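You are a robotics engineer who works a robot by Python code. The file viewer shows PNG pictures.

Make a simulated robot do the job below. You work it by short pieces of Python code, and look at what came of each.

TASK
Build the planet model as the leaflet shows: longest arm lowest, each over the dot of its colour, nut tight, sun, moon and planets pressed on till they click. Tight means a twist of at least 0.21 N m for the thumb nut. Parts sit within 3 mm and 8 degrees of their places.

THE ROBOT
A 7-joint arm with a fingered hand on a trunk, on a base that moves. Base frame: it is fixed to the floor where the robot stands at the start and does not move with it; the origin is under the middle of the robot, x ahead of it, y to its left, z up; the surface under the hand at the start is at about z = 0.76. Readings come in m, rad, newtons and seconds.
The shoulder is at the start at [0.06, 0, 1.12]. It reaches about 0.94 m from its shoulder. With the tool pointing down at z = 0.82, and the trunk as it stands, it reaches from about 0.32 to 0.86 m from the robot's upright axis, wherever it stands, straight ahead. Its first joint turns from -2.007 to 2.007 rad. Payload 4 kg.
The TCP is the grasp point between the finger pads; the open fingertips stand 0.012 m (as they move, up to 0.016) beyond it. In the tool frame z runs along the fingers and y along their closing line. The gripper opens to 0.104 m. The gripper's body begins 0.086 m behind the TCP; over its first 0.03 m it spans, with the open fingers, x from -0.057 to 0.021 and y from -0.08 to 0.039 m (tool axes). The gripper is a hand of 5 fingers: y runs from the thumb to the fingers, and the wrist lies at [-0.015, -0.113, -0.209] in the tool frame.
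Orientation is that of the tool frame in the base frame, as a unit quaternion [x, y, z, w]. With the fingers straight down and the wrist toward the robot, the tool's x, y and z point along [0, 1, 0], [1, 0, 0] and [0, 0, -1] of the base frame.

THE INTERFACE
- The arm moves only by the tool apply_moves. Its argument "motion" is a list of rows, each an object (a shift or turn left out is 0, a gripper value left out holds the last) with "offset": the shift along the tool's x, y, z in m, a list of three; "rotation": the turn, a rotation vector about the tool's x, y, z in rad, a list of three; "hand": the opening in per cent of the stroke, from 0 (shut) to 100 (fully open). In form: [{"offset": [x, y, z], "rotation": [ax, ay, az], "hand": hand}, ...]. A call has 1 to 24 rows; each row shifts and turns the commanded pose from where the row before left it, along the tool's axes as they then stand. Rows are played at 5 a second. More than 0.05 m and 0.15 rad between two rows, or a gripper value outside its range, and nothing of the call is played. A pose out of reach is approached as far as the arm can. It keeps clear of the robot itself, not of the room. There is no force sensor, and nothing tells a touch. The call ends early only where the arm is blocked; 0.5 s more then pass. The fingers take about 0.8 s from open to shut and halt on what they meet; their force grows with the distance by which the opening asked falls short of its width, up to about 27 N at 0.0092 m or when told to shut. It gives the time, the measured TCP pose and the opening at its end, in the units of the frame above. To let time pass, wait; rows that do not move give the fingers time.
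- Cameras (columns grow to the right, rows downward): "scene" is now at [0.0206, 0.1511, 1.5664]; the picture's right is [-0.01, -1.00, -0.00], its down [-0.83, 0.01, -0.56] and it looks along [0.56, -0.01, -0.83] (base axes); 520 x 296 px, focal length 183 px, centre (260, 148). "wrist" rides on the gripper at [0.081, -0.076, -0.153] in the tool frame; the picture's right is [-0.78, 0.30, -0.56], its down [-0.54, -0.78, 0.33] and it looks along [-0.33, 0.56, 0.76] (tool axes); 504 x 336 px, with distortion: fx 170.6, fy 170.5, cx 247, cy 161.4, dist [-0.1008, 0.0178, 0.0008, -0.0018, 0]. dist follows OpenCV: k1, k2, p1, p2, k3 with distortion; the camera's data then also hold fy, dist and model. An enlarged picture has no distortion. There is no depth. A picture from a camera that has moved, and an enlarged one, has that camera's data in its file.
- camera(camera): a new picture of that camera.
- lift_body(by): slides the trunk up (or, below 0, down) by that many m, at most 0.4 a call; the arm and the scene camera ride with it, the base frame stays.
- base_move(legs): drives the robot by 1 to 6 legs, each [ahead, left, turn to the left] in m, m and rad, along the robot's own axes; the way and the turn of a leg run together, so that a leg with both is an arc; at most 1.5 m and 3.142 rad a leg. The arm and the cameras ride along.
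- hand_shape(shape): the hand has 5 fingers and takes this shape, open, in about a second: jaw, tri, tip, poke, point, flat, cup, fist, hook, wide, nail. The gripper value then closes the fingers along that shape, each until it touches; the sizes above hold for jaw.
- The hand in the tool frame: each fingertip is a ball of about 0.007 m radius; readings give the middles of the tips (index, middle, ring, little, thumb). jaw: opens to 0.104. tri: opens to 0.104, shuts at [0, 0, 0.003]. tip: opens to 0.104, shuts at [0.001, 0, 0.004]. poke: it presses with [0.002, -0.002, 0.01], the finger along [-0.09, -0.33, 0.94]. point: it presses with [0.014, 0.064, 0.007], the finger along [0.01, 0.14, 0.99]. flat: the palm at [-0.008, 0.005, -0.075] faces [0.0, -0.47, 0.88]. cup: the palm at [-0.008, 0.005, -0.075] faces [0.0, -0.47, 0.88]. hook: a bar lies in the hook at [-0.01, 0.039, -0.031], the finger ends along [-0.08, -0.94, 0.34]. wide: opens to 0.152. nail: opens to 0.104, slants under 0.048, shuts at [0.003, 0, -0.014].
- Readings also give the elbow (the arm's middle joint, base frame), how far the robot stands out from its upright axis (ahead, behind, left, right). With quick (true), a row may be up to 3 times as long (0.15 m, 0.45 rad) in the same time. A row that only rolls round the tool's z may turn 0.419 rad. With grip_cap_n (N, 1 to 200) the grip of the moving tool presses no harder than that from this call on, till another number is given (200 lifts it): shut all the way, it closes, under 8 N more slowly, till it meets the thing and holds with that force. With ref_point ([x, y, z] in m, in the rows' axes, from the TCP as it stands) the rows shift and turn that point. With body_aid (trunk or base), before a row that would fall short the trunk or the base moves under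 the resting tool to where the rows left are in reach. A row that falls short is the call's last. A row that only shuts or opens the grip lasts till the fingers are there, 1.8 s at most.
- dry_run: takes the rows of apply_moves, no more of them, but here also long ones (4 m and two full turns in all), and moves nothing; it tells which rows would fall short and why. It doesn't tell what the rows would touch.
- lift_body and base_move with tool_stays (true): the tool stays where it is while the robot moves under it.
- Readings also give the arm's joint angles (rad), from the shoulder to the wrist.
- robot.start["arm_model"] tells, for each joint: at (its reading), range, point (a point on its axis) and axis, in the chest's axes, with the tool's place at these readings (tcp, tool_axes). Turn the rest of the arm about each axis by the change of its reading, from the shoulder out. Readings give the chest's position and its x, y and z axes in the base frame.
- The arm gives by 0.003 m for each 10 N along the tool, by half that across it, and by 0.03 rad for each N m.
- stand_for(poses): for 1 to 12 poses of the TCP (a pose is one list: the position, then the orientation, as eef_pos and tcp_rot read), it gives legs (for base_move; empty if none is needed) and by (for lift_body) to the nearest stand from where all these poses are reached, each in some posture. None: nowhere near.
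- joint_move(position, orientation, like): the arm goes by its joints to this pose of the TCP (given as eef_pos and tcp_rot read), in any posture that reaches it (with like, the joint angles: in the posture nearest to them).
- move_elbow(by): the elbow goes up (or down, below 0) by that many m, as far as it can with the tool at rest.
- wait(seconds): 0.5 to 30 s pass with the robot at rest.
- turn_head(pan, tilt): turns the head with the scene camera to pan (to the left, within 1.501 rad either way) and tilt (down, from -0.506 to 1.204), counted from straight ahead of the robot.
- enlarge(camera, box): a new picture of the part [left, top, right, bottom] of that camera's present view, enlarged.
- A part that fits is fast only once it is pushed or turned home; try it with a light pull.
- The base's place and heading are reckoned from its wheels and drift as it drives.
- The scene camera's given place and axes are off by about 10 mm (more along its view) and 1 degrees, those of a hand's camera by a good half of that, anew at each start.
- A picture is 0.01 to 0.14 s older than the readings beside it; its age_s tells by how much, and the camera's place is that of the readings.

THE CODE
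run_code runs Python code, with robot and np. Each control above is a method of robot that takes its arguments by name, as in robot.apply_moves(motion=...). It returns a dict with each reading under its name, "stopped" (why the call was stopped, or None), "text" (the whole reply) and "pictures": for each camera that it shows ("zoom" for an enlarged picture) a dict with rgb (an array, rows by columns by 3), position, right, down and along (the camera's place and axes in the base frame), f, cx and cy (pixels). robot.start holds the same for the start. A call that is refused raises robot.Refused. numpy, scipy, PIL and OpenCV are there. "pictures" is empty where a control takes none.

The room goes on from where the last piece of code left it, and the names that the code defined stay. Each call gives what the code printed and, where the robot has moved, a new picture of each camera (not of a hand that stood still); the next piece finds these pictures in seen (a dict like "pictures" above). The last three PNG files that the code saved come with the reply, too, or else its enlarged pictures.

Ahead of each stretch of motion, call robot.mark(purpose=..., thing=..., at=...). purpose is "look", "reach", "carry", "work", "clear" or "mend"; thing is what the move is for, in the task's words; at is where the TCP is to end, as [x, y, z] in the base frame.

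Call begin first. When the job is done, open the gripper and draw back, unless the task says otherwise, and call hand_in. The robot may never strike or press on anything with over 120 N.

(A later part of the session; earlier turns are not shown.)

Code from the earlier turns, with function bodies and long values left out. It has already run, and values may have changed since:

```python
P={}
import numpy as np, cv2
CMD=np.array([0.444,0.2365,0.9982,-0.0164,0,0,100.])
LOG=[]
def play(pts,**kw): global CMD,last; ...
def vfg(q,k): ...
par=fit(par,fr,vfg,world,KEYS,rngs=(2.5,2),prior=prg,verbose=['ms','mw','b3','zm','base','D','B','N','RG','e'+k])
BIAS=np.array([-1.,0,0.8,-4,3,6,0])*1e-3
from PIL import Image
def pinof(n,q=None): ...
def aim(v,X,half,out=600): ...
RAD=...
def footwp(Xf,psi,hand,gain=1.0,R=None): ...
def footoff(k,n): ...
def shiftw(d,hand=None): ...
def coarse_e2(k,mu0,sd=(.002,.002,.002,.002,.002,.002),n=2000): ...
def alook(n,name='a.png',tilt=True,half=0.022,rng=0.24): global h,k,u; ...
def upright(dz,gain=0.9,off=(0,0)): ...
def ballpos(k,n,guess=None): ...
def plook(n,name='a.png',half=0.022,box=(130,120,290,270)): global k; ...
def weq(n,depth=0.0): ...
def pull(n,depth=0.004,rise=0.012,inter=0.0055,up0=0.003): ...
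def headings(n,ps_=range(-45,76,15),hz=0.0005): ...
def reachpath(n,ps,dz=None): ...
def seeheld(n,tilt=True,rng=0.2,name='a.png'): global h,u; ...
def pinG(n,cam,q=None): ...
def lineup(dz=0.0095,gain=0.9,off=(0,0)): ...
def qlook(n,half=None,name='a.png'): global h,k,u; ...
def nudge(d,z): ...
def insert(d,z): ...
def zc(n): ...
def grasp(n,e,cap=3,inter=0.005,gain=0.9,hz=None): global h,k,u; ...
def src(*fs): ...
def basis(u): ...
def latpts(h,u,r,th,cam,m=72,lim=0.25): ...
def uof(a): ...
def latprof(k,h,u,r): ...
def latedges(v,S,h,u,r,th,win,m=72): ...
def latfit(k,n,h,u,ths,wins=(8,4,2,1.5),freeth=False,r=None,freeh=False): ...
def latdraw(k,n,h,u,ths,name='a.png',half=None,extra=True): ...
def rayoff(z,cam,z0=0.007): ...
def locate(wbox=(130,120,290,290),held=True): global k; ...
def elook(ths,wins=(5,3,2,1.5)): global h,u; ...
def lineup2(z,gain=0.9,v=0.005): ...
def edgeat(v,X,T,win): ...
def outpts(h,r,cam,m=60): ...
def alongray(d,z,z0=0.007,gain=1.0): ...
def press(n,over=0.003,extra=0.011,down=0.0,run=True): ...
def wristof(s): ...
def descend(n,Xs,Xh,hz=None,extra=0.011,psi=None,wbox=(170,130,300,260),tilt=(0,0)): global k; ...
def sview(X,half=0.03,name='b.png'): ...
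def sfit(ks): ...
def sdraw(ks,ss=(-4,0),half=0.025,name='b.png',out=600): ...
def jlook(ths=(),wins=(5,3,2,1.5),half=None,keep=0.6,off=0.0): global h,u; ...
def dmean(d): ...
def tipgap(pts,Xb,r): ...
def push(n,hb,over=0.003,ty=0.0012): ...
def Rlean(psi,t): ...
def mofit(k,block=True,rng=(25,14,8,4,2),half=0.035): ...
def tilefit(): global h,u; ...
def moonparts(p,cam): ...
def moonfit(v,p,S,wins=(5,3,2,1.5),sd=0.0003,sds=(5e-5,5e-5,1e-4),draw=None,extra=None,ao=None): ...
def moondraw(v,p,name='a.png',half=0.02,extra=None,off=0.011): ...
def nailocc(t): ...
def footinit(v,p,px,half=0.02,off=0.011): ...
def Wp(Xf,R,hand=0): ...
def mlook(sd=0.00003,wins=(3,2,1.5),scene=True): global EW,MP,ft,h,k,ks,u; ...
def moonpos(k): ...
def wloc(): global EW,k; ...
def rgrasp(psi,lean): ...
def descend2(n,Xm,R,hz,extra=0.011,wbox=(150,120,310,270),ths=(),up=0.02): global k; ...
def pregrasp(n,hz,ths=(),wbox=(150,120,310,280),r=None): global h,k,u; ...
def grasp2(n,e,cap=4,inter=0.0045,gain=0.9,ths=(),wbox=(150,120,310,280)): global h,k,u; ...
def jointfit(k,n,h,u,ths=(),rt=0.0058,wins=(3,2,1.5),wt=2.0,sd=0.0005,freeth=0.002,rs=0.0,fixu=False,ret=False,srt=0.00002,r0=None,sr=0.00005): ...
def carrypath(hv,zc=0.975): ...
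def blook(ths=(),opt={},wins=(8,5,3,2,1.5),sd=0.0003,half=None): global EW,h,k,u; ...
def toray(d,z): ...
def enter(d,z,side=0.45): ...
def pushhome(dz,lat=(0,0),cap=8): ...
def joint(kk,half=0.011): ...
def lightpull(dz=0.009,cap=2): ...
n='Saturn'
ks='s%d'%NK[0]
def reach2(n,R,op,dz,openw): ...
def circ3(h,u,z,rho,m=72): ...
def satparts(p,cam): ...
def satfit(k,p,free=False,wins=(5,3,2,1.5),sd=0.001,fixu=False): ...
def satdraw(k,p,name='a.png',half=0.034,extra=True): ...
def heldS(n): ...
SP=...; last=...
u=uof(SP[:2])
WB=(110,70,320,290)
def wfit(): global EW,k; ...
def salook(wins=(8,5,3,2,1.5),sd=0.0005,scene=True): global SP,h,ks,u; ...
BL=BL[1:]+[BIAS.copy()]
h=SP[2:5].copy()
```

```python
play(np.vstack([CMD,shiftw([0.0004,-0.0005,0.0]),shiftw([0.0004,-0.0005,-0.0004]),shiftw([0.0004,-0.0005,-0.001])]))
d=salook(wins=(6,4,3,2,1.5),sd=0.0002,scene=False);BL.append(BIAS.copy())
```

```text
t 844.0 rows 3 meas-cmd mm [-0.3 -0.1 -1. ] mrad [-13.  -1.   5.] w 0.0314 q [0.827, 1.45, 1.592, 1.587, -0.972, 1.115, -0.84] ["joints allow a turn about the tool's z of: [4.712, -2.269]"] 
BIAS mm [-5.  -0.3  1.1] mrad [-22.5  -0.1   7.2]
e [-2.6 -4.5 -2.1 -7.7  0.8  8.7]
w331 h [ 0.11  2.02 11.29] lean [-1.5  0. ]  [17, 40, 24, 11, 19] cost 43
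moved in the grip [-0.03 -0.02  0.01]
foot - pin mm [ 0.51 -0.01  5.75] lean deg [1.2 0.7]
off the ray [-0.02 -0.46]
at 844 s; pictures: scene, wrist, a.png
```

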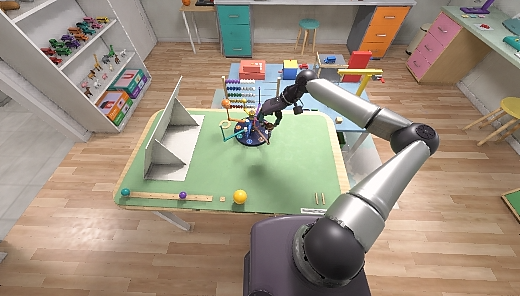

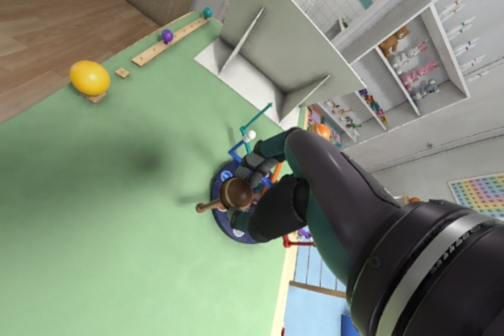

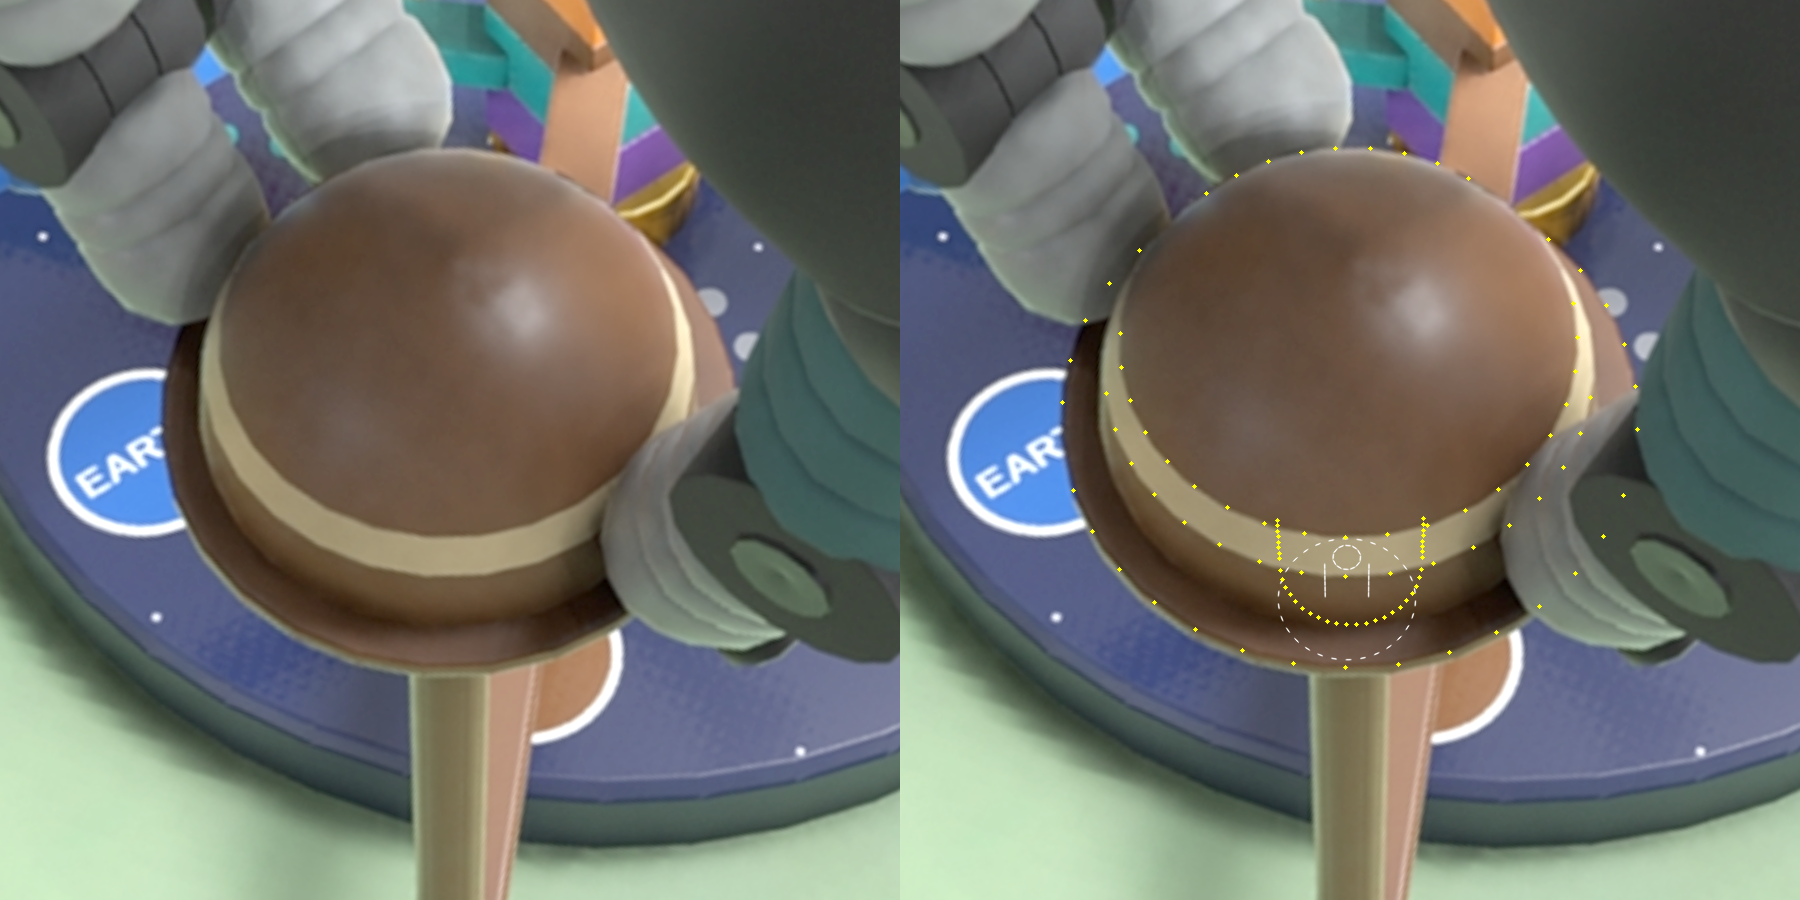

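```python
zprev=P['w323']['cmd'][2];dz=CMD[2]-zprev+0.0018;print(dz)
robot.mark(purpose='work',thing='Saturn',at=[float(x) for x in CMD[:3]-[0,0,dz]])
play(np.vstack([CMD]+[shiftw([0.0002,0.0001,-dz*f]) for f in (0.22,0.45,0.65,0.8,0.92,1)]),grip_cap_n=8)
d=salook(wins=(10,6,4,3,2,1.5),sd=0.002)
Is=[]
for kk in ('s322','s324','s326',ks):
    v=vfg({**par,'e'+kk:par['es322']},kk);c=aim(v,pinof(n)+[0,0,0.003],0.018,450);Is.append(np.clip((c['rgb']/255)**0.6*255*1.1,0,255).astype(np.uint8))
Image.fromarray(np.hstack(Is)).save('c.png')
```

```text
0.009699999999999907
t 845.4 rows 6 meas-cmd mm [0.8 0.7 4.6] mrad [-13.   1.   3.] w 0.0299 q [0.826, 1.473, 1.59, 1.588, -0.997, 1.11, -0.838] ["joints allow a turn about the tool's z of: [4.712, -2.269]"] 
BIAS mm [-4.8  0.3  4.3] mrad [-22.4   0.4   6.5]
e [-1.8 -4.1 -2.5 -8.2 -0.2  7.1]
w332 h [-0.01  2.04 10.61] lean [-0.3 -1.1]  [19, 39, 25, 8, 15] cost 48
moved in the grip [-0.11  0.02 -0.68]
foot - pin mm [ 0.45  0.22 -0.07] lean deg [-0.  -0.3]
off the ray [-2.64 -2.41]
[-6.8 -0.8 -1.2 -3.2  7.7  8.1]
at 845 s; pictures: scene, wrist, a.png, b.png, c.png
```

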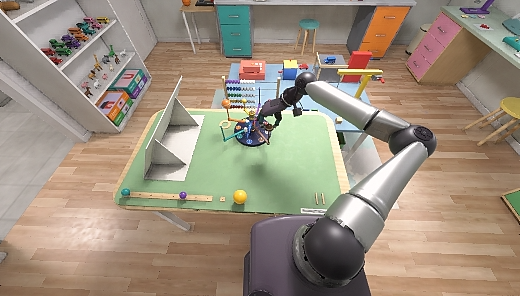

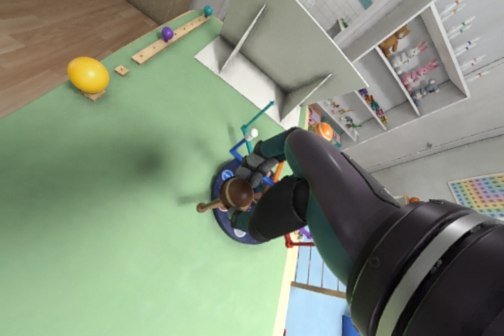

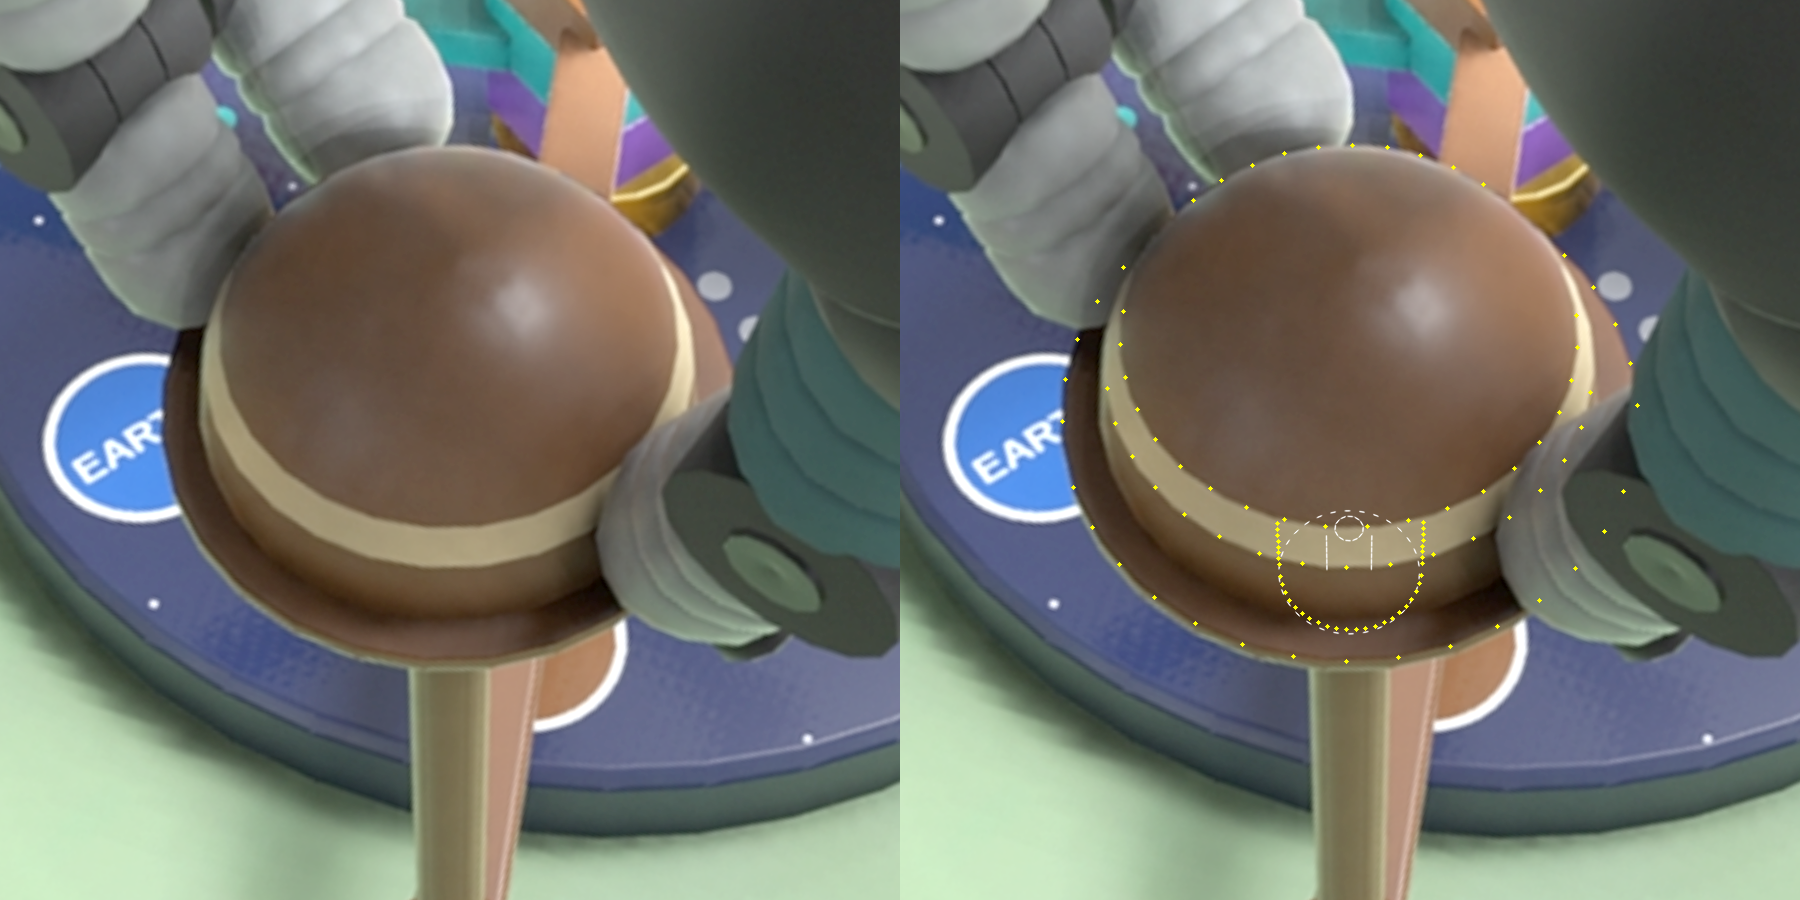

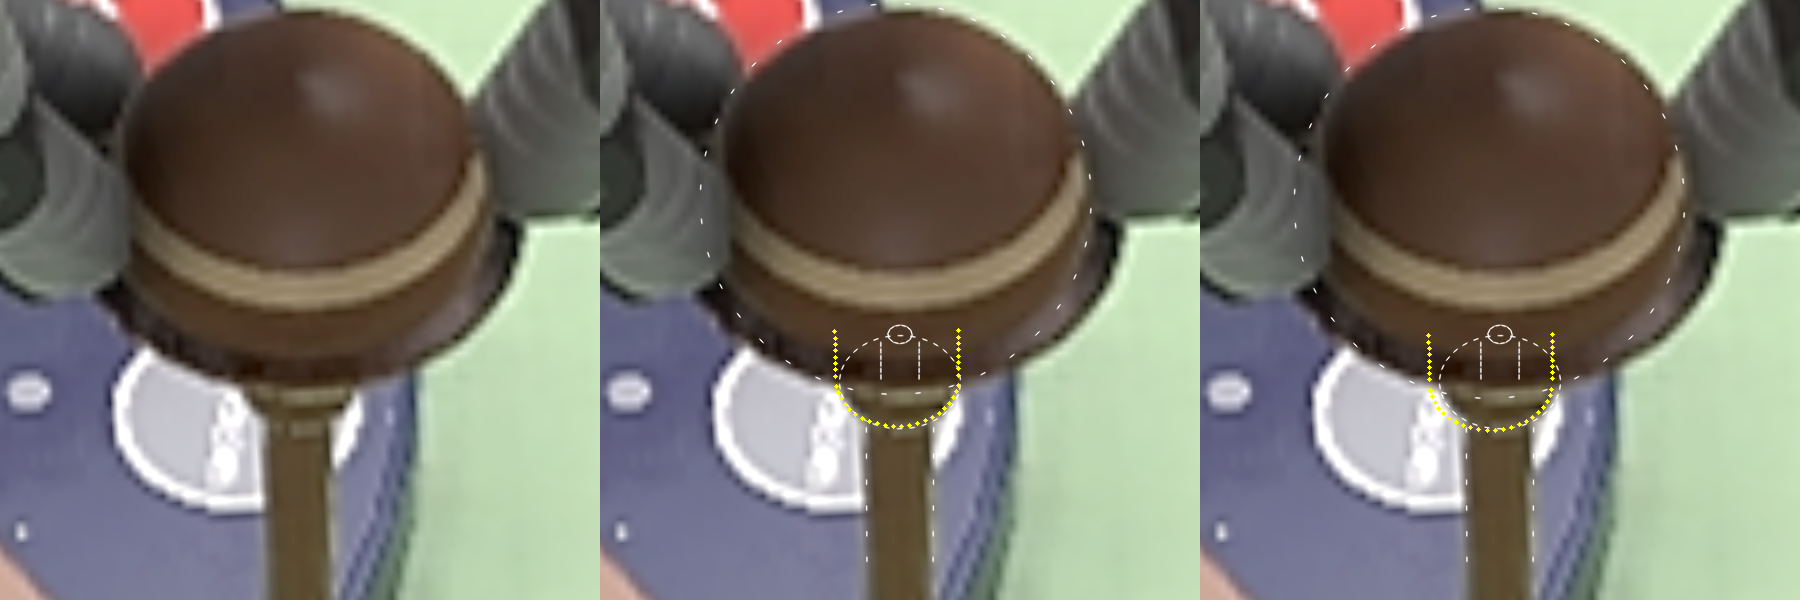

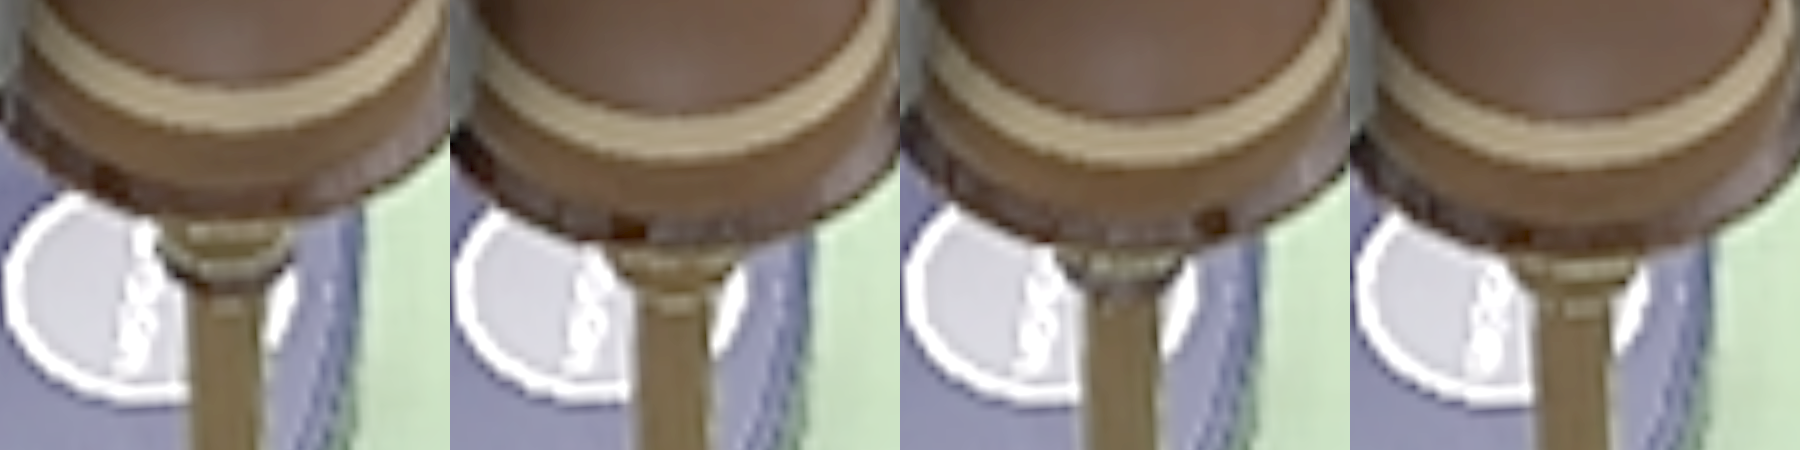

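```python
print(n,h,u,SP,WB)
d=salook(wins=(5,3,2,1.5))
```

```text
Saturn [-0.      0.002   0.0106] [-0.0044 -0.0196  0.9998] [-0.0044 -0.0196 -0.      0.002   0.0106  0.0179  0.0081  0.0161  0.0049  0.0174 -0.0015  0.0211 -0.0018  0.0211] (110, 70, 320, 290)
BIAS mm [-4.8  0.3  4.3] mrad [-22.4   0.4   6.5]
e [-1.8 -4.1 -2.5 -8.2 -0.2  7.1]
w334 h [-0.    2.05 10.61] lean [-0.2 -1.1]  [19, 39, 25, 9, 15] cost 49
moved in the grip [ 0.01  0.01 -0.  ]
foot - pin mm [ 0.43  0.25 -0.07] lean deg [-0.1 -0.2]
off the ray [-2.67 -2.38]
[-6.9 -0.8 -1.2 -3.2  7.7  8.1]
at 845 s; pictures: a.png, b.png
```

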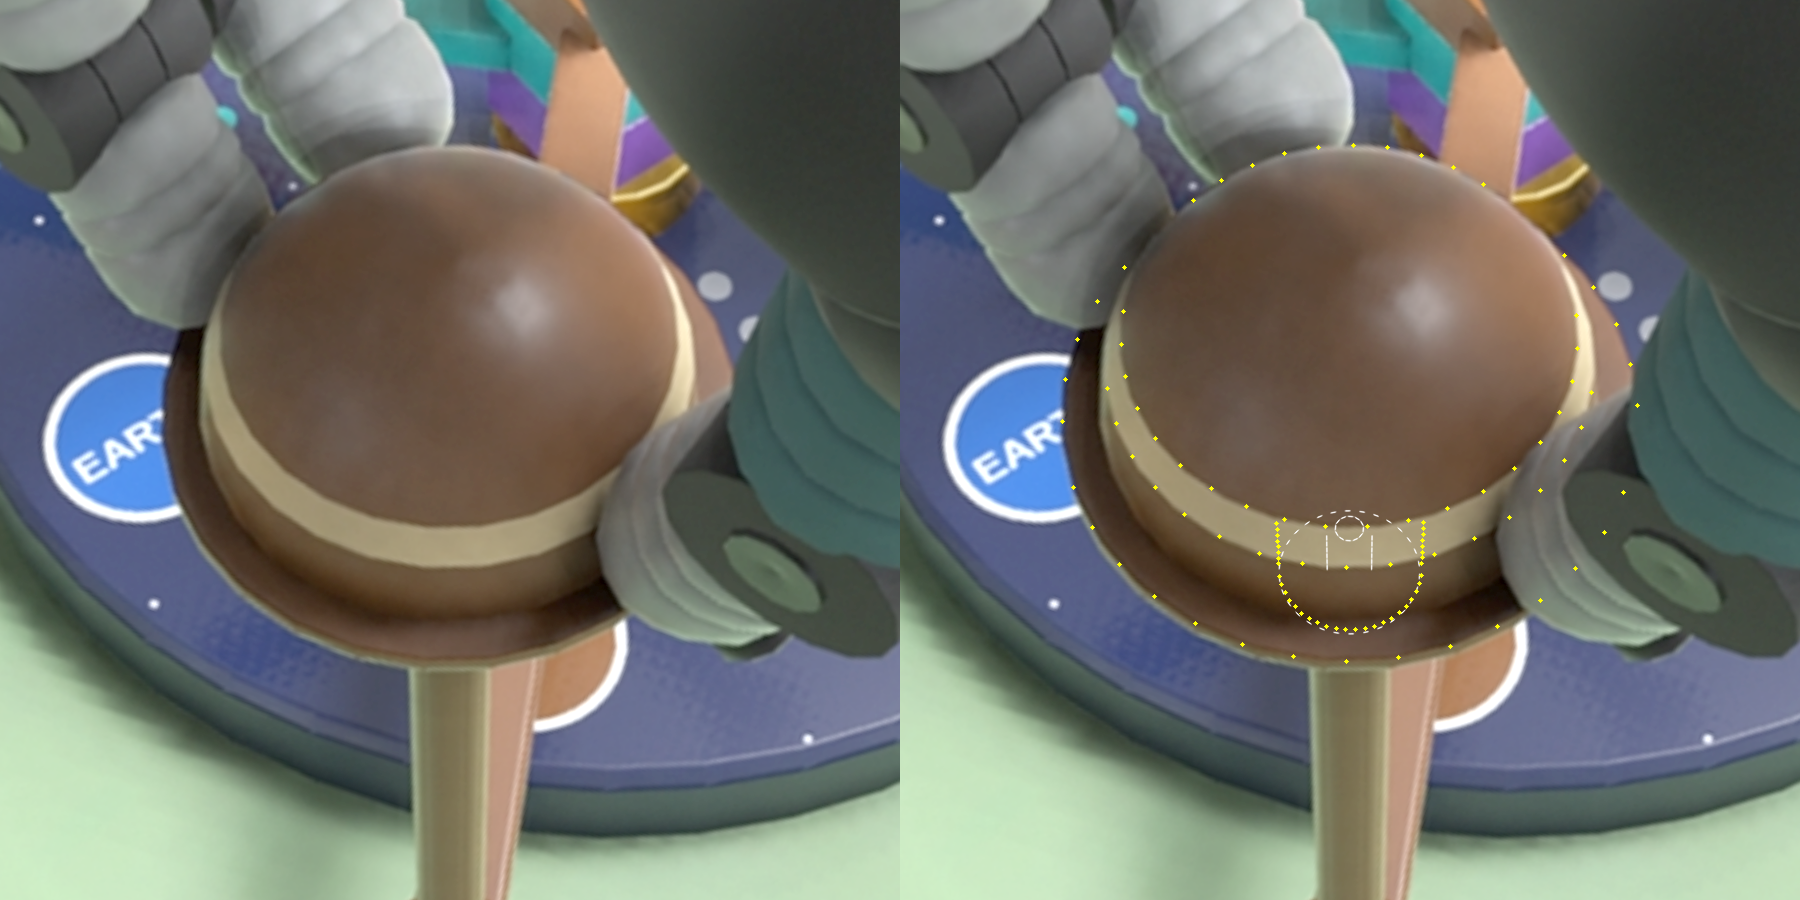

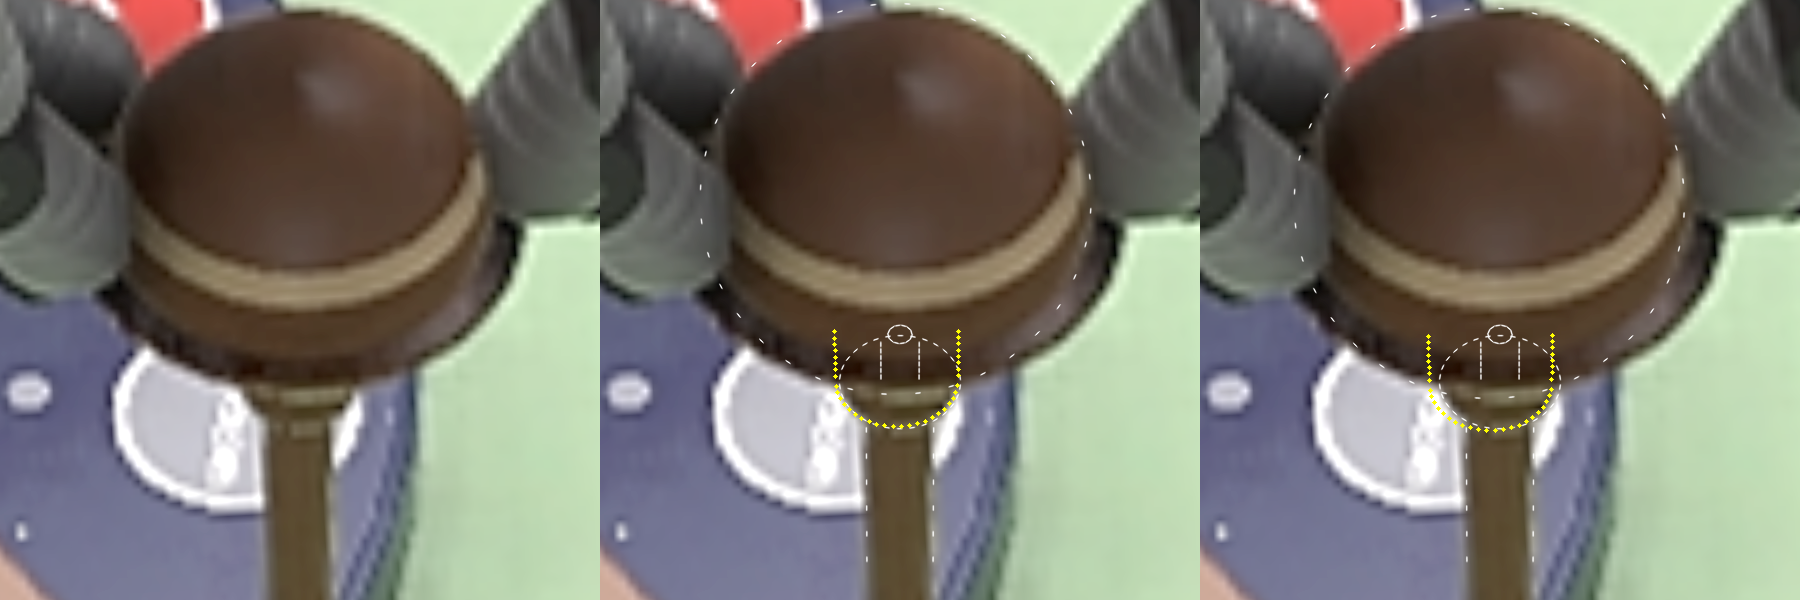

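```python
robot.mark(purpose='work',thing='Saturn',at=[float(x) for x in CMD[:3]+[0.001,0,0.009]])
play(np.vstack([CMD,shiftw([0.0005,0,0.003]),shiftw([0.001,0,0.0055]),shiftw([0.001,0,0.0075]),shiftw([0.001,0,0.009])]),grip_cap_n=2)
print(last['fingertips'])
d=salook(wins=(16,10,6,4,3,2,1.5),sd=0.003)
```

```text
t 846.8 rows 4 meas-cmd mm [-0.1 -0.  -1.2] mrad [-13.  -1.   5.] w 0.029 q [0.824, 1.463, 1.593, 1.585, -0.986, 1.117, -0.838] ["joints allow a turn about the tool's z of: [4.712, -2.269]"] 
[[0.0092, 0.023, 0.0042], [-0.0089, 0.0215, 0.0041], [-0.0243, -0.0066, -0.0596], [-0.0357, -0.0066, -0.0663], [-0.0003, -0.0236, 0.0032]]
BIAS mm [-5.3  0.1 -0.2] mrad [-22.7   0.    6.9]
e [-2.7 -4.8 -2.  -8.3  2.8  8.1]
w336 h [ 0.78  1.56 11.63] lean [-2.5  0.6]  [15, 40, 26, 10, 18] cost 37
moved in the grip [ 0.78 -0.5   1.02]
foot - pin mm [1.2  0.35 3.4 ] lean deg [2.4 1.2]
off the ray [-0.33 -0.96]
[-6.9 -0.5 -0.7 -2.9  7.7  8.8]
at 847 s; pictures: scene, wrist, a.png, b.png
```

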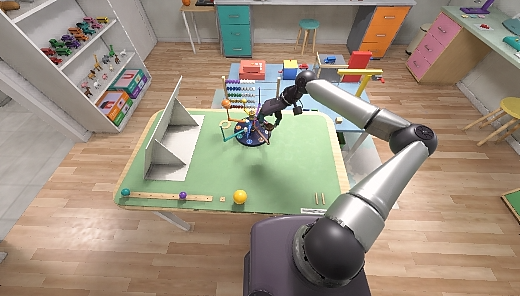

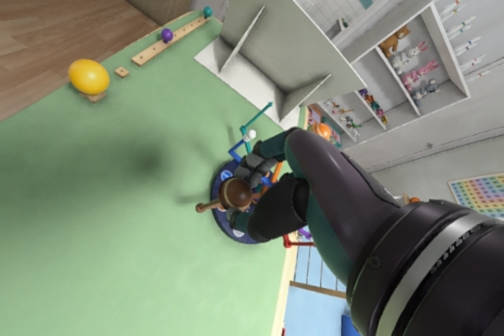

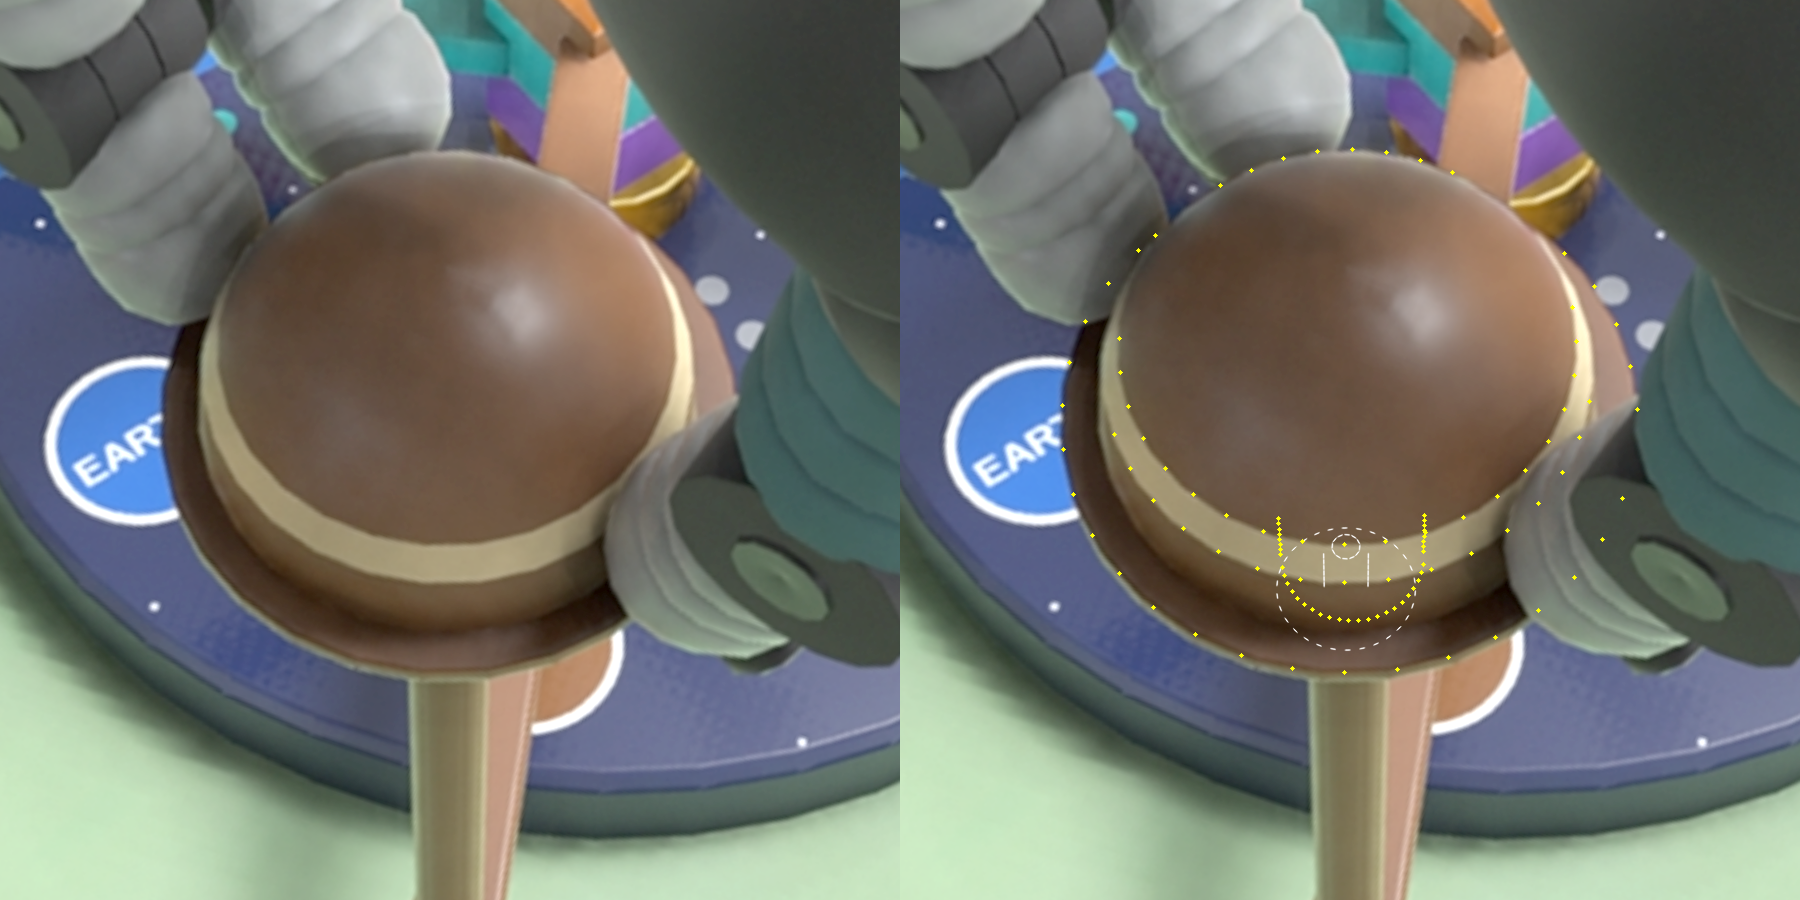

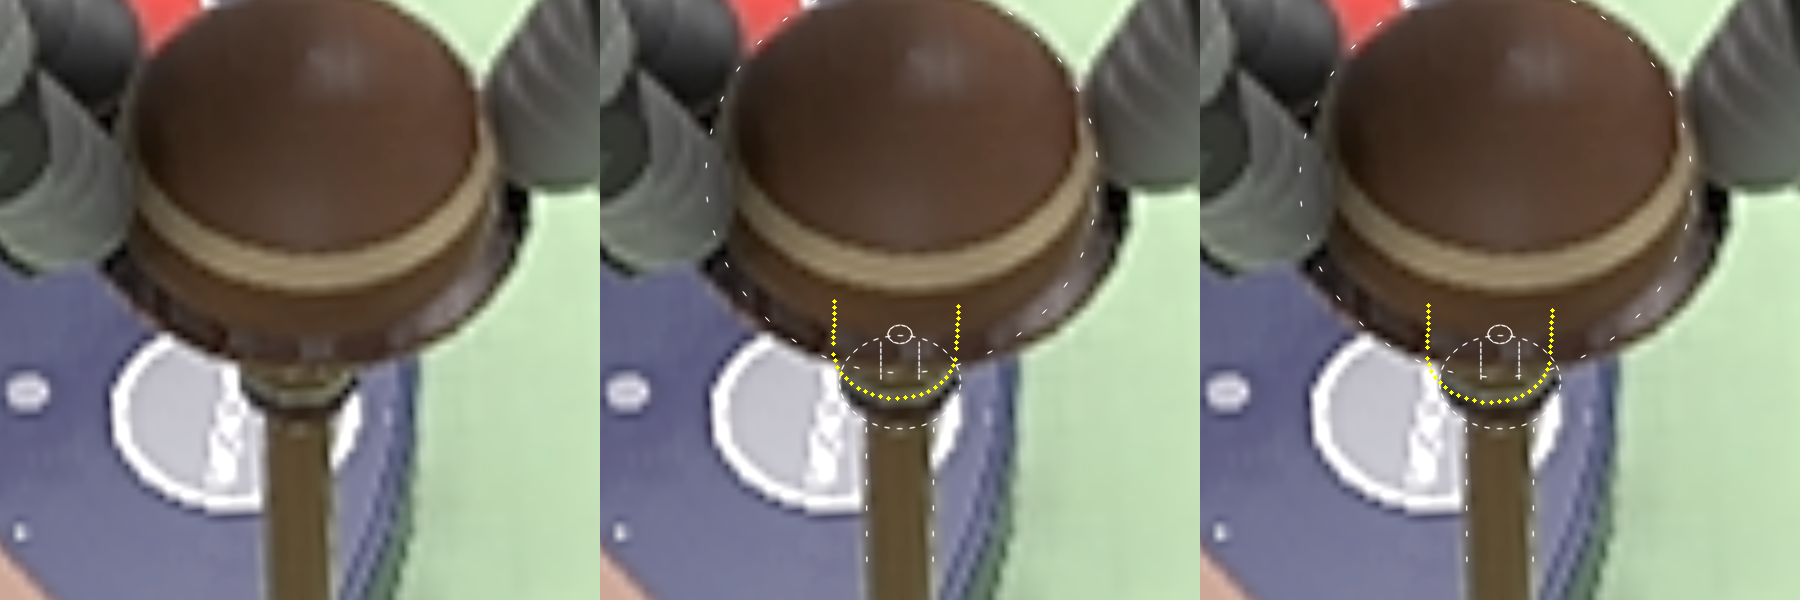

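```python
print(par['base'],RAD,[ (m,np.round(pinof(m),4)) for m in ('Jupiter','Saturn','Uranus','Neptune','Mars')])
for t,c,m in LOG:
    if t>690 and ((m-c)[2]>0.0006 or t>815): print('%.1f'%t,np.round(c[:3],4),'psi %.0f'%np.degrees(c[3]),'hand %.1f'%c[6],np.round((m-c)[:3]*1e3,1),np.round((m-c)[3:6]*1e3))
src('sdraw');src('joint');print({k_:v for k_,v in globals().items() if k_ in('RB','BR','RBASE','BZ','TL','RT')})
```

```text
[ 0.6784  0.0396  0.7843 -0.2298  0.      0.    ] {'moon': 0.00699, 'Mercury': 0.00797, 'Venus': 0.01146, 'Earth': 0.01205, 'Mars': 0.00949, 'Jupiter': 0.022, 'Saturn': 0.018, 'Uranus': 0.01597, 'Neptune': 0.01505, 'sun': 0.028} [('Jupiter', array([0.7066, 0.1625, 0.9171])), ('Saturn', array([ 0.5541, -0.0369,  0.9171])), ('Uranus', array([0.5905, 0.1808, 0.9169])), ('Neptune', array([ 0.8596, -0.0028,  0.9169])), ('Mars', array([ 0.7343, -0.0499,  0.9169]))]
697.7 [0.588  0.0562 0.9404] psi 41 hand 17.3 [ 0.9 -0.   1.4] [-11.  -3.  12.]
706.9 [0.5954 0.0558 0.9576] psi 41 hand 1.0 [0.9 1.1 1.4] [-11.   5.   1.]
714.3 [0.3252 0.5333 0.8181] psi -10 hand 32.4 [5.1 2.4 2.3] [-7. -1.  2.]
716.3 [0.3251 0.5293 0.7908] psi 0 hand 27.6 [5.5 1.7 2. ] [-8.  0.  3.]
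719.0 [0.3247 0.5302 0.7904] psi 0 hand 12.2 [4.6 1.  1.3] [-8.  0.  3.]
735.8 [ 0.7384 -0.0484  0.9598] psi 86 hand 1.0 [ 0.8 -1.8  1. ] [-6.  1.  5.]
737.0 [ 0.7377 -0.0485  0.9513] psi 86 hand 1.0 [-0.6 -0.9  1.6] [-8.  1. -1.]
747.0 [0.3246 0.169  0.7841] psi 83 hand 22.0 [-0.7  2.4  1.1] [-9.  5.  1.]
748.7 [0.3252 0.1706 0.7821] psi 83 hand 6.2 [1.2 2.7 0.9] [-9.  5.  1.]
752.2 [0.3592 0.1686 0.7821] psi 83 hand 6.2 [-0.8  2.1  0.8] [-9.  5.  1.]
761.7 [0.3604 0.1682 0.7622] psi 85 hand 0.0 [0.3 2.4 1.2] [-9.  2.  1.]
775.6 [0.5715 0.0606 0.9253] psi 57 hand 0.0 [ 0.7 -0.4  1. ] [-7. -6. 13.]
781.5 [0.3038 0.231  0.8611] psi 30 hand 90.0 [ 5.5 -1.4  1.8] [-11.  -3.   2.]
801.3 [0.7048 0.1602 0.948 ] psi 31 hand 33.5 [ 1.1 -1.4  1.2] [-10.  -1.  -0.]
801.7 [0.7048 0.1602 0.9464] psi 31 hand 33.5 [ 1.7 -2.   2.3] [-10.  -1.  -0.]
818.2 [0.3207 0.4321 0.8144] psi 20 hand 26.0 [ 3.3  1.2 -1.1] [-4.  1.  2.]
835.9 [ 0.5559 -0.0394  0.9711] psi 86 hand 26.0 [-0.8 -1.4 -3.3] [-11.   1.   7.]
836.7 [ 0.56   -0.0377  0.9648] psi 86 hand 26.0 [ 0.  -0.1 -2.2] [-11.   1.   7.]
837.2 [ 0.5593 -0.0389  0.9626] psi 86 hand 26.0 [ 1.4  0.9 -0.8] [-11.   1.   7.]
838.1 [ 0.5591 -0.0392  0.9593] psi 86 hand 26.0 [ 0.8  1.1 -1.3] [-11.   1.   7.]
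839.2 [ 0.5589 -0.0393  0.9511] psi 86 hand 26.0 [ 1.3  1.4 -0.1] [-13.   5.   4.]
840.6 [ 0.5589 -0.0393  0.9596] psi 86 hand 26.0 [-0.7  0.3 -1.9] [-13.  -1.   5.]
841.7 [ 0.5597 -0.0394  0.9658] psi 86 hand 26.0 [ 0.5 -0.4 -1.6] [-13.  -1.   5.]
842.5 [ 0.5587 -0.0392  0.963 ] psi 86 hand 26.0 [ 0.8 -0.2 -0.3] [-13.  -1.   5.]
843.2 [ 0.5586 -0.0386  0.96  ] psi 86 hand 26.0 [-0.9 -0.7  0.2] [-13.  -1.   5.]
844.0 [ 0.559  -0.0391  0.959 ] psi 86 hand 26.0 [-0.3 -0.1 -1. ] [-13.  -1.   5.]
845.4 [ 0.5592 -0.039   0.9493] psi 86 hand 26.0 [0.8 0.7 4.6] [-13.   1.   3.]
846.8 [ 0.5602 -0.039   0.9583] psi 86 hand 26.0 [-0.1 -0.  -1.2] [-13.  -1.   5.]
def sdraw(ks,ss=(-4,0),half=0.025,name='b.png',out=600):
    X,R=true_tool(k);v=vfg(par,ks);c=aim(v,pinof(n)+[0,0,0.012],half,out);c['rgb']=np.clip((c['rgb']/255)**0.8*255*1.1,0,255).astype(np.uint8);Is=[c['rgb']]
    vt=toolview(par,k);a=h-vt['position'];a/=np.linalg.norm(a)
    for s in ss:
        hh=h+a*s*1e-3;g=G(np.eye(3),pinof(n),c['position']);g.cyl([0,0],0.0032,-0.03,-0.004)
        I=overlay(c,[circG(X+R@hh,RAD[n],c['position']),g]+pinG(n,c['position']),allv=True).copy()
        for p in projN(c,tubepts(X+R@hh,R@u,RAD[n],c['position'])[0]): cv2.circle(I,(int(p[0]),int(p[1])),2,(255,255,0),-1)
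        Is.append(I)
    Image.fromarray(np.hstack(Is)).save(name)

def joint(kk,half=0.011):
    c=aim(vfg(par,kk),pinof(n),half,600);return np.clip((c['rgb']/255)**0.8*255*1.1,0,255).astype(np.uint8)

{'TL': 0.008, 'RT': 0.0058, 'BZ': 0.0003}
at 847 s; pictures: none, as the robot has not moved
```

```python
kk=[x for x in P if x[0]=='s' and x[1:].isdigit() and int(x[1:])>316]
print([(x,P[x].get('t')) for x in kk]);print(P[kk[-1]].keys())
def jc(x,half=0.014,out=450):
    c=aim(vfg(par,x),pinof('Saturn')+[0,0,0.002],half,out);I=np.clip((c['rgb']/255)**0.6*255*1.25,0,255).astype(np.uint8).copy();cv2.putText(I,x,(5,25),0,0.8,(255,0,0),2);return I
Is=[jc(x) for x in kk[-8:]]
while len(Is)<8: Is.append(Is[0]*0)
Image.fromarray(np.vstack([np.hstack(Is[:4]),np.hstack(Is[4:])])).save('a.png')
```

```text
[('s318', None), ('s320', None), ('s322', None), ('s324', None), ('s326', None), ('s328', None), ('s333', None), ('s335', None), ('s337', None)]
dict_keys(['position', 'right', 'down', 'along', 'rgb', 'f', 'cx', 'cy', 'cam', 'ntiles', 'cs', 'ws', 'mask'])
at 847 s; pictures: a.png
```

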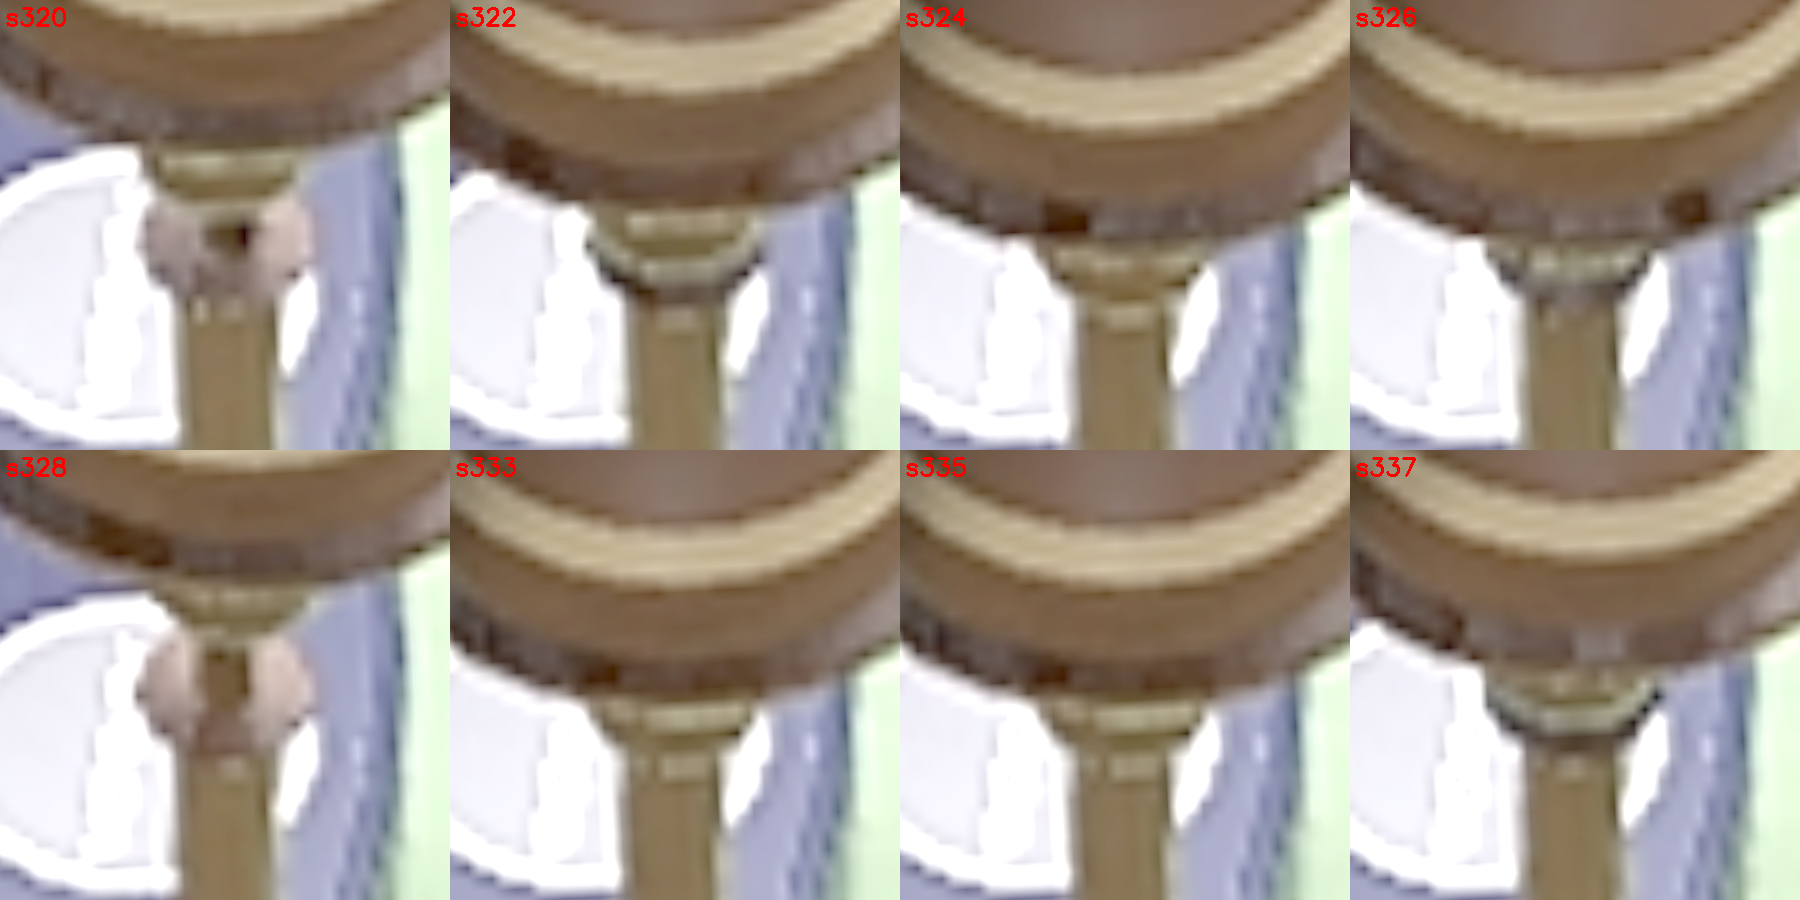

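```python
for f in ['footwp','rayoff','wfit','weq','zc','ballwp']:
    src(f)
print(BL if 'BL' in globals() else None); print(weq('Saturn'),zc('Saturn'))
print(np.round(footwp(pinof(n)+[0,0,0.025],CMD[3]+BIAS[3],CMD[6])-CMD,4))
```

```text
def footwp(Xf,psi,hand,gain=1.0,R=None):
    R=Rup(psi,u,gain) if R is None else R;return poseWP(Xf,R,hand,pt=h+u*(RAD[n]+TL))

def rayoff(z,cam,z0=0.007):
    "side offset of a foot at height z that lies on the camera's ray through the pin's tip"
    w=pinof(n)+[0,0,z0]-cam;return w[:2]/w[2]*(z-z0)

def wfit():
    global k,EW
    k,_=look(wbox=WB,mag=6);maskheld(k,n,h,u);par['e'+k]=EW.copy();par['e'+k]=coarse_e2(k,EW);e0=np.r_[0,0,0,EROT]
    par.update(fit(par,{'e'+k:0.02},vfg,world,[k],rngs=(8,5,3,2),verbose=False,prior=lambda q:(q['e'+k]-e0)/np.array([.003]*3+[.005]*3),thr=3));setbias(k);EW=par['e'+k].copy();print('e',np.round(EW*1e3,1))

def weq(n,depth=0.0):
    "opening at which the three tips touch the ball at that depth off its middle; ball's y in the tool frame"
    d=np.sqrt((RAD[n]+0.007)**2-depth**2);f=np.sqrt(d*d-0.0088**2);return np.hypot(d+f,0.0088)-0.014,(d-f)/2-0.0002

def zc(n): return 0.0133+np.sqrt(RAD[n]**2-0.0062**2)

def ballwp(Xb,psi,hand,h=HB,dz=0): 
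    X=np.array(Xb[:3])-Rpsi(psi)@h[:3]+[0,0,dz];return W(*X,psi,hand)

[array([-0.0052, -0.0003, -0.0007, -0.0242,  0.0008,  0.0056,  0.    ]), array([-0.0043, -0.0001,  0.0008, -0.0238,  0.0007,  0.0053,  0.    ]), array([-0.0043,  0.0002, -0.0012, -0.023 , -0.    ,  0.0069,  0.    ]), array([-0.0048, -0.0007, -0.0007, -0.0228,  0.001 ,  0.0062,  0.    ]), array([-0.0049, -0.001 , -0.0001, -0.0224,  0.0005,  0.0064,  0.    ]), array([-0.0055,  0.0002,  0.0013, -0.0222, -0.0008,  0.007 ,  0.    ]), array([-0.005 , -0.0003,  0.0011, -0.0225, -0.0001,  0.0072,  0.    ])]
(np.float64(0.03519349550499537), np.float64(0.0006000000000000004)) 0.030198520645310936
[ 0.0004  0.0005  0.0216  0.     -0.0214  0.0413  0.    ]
at 847 s; pictures: none, as the robot has not moved
```

```python
robot.mark(purpose='mend',thing='Saturn',at=[float(x) for x in CMD[:3]+[0,0,0.02]])
play(np.vstack([CMD,shiftw([0,0,0.004]),shiftw([0,0,0.011]),shiftw([0,0,0.02])]),grip_cap_n=3)
print(last['fingertips'])
d=salook(wins=(10,6,4,3,2,1.5),sd=0.002)
```

```text
t 848.0 rows 3 meas-cmd mm [ 1.7 -0.2 -1.3] mrad [-13.  -1.   5.] w 0.0299 q [0.822, 1.429, 1.618, 1.573, -0.956, 1.143, -0.833] ["joints allow a turn about the tool's z of: [4.712, -2.269]"] 
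[[0.0087, 0.0223, 0.0043], [-0.0089, 0.0215, 0.0041], [-0.0248, -0.0071, -0.0609], [-0.0357, -0.0066, -0.0663], [-0.0003, -0.0236, 0.0032]]
BIAS mm [-4.3 -0.4 -0.7] mrad [-22.3   0.8   6.5]
e [-1.7 -4.1 -1.  -7.3  2.9  8.9]
w338 h [ 0.86  1.65 11.62] lean [-1.1  0.7]  [17, 41, 26, 12, 17] cost 44
moved in the grip [ 0.08  0.09 -0.01]
foot - pin mm [ 1.5   0.08 22.87] lean deg [1.  1.4]
off the ray [7.53 5.36]
[-7.   0.6 -0.8 -1.9  7.8  8.8]
at 848 s; pictures: scene, wrist, a.png, b.png
```

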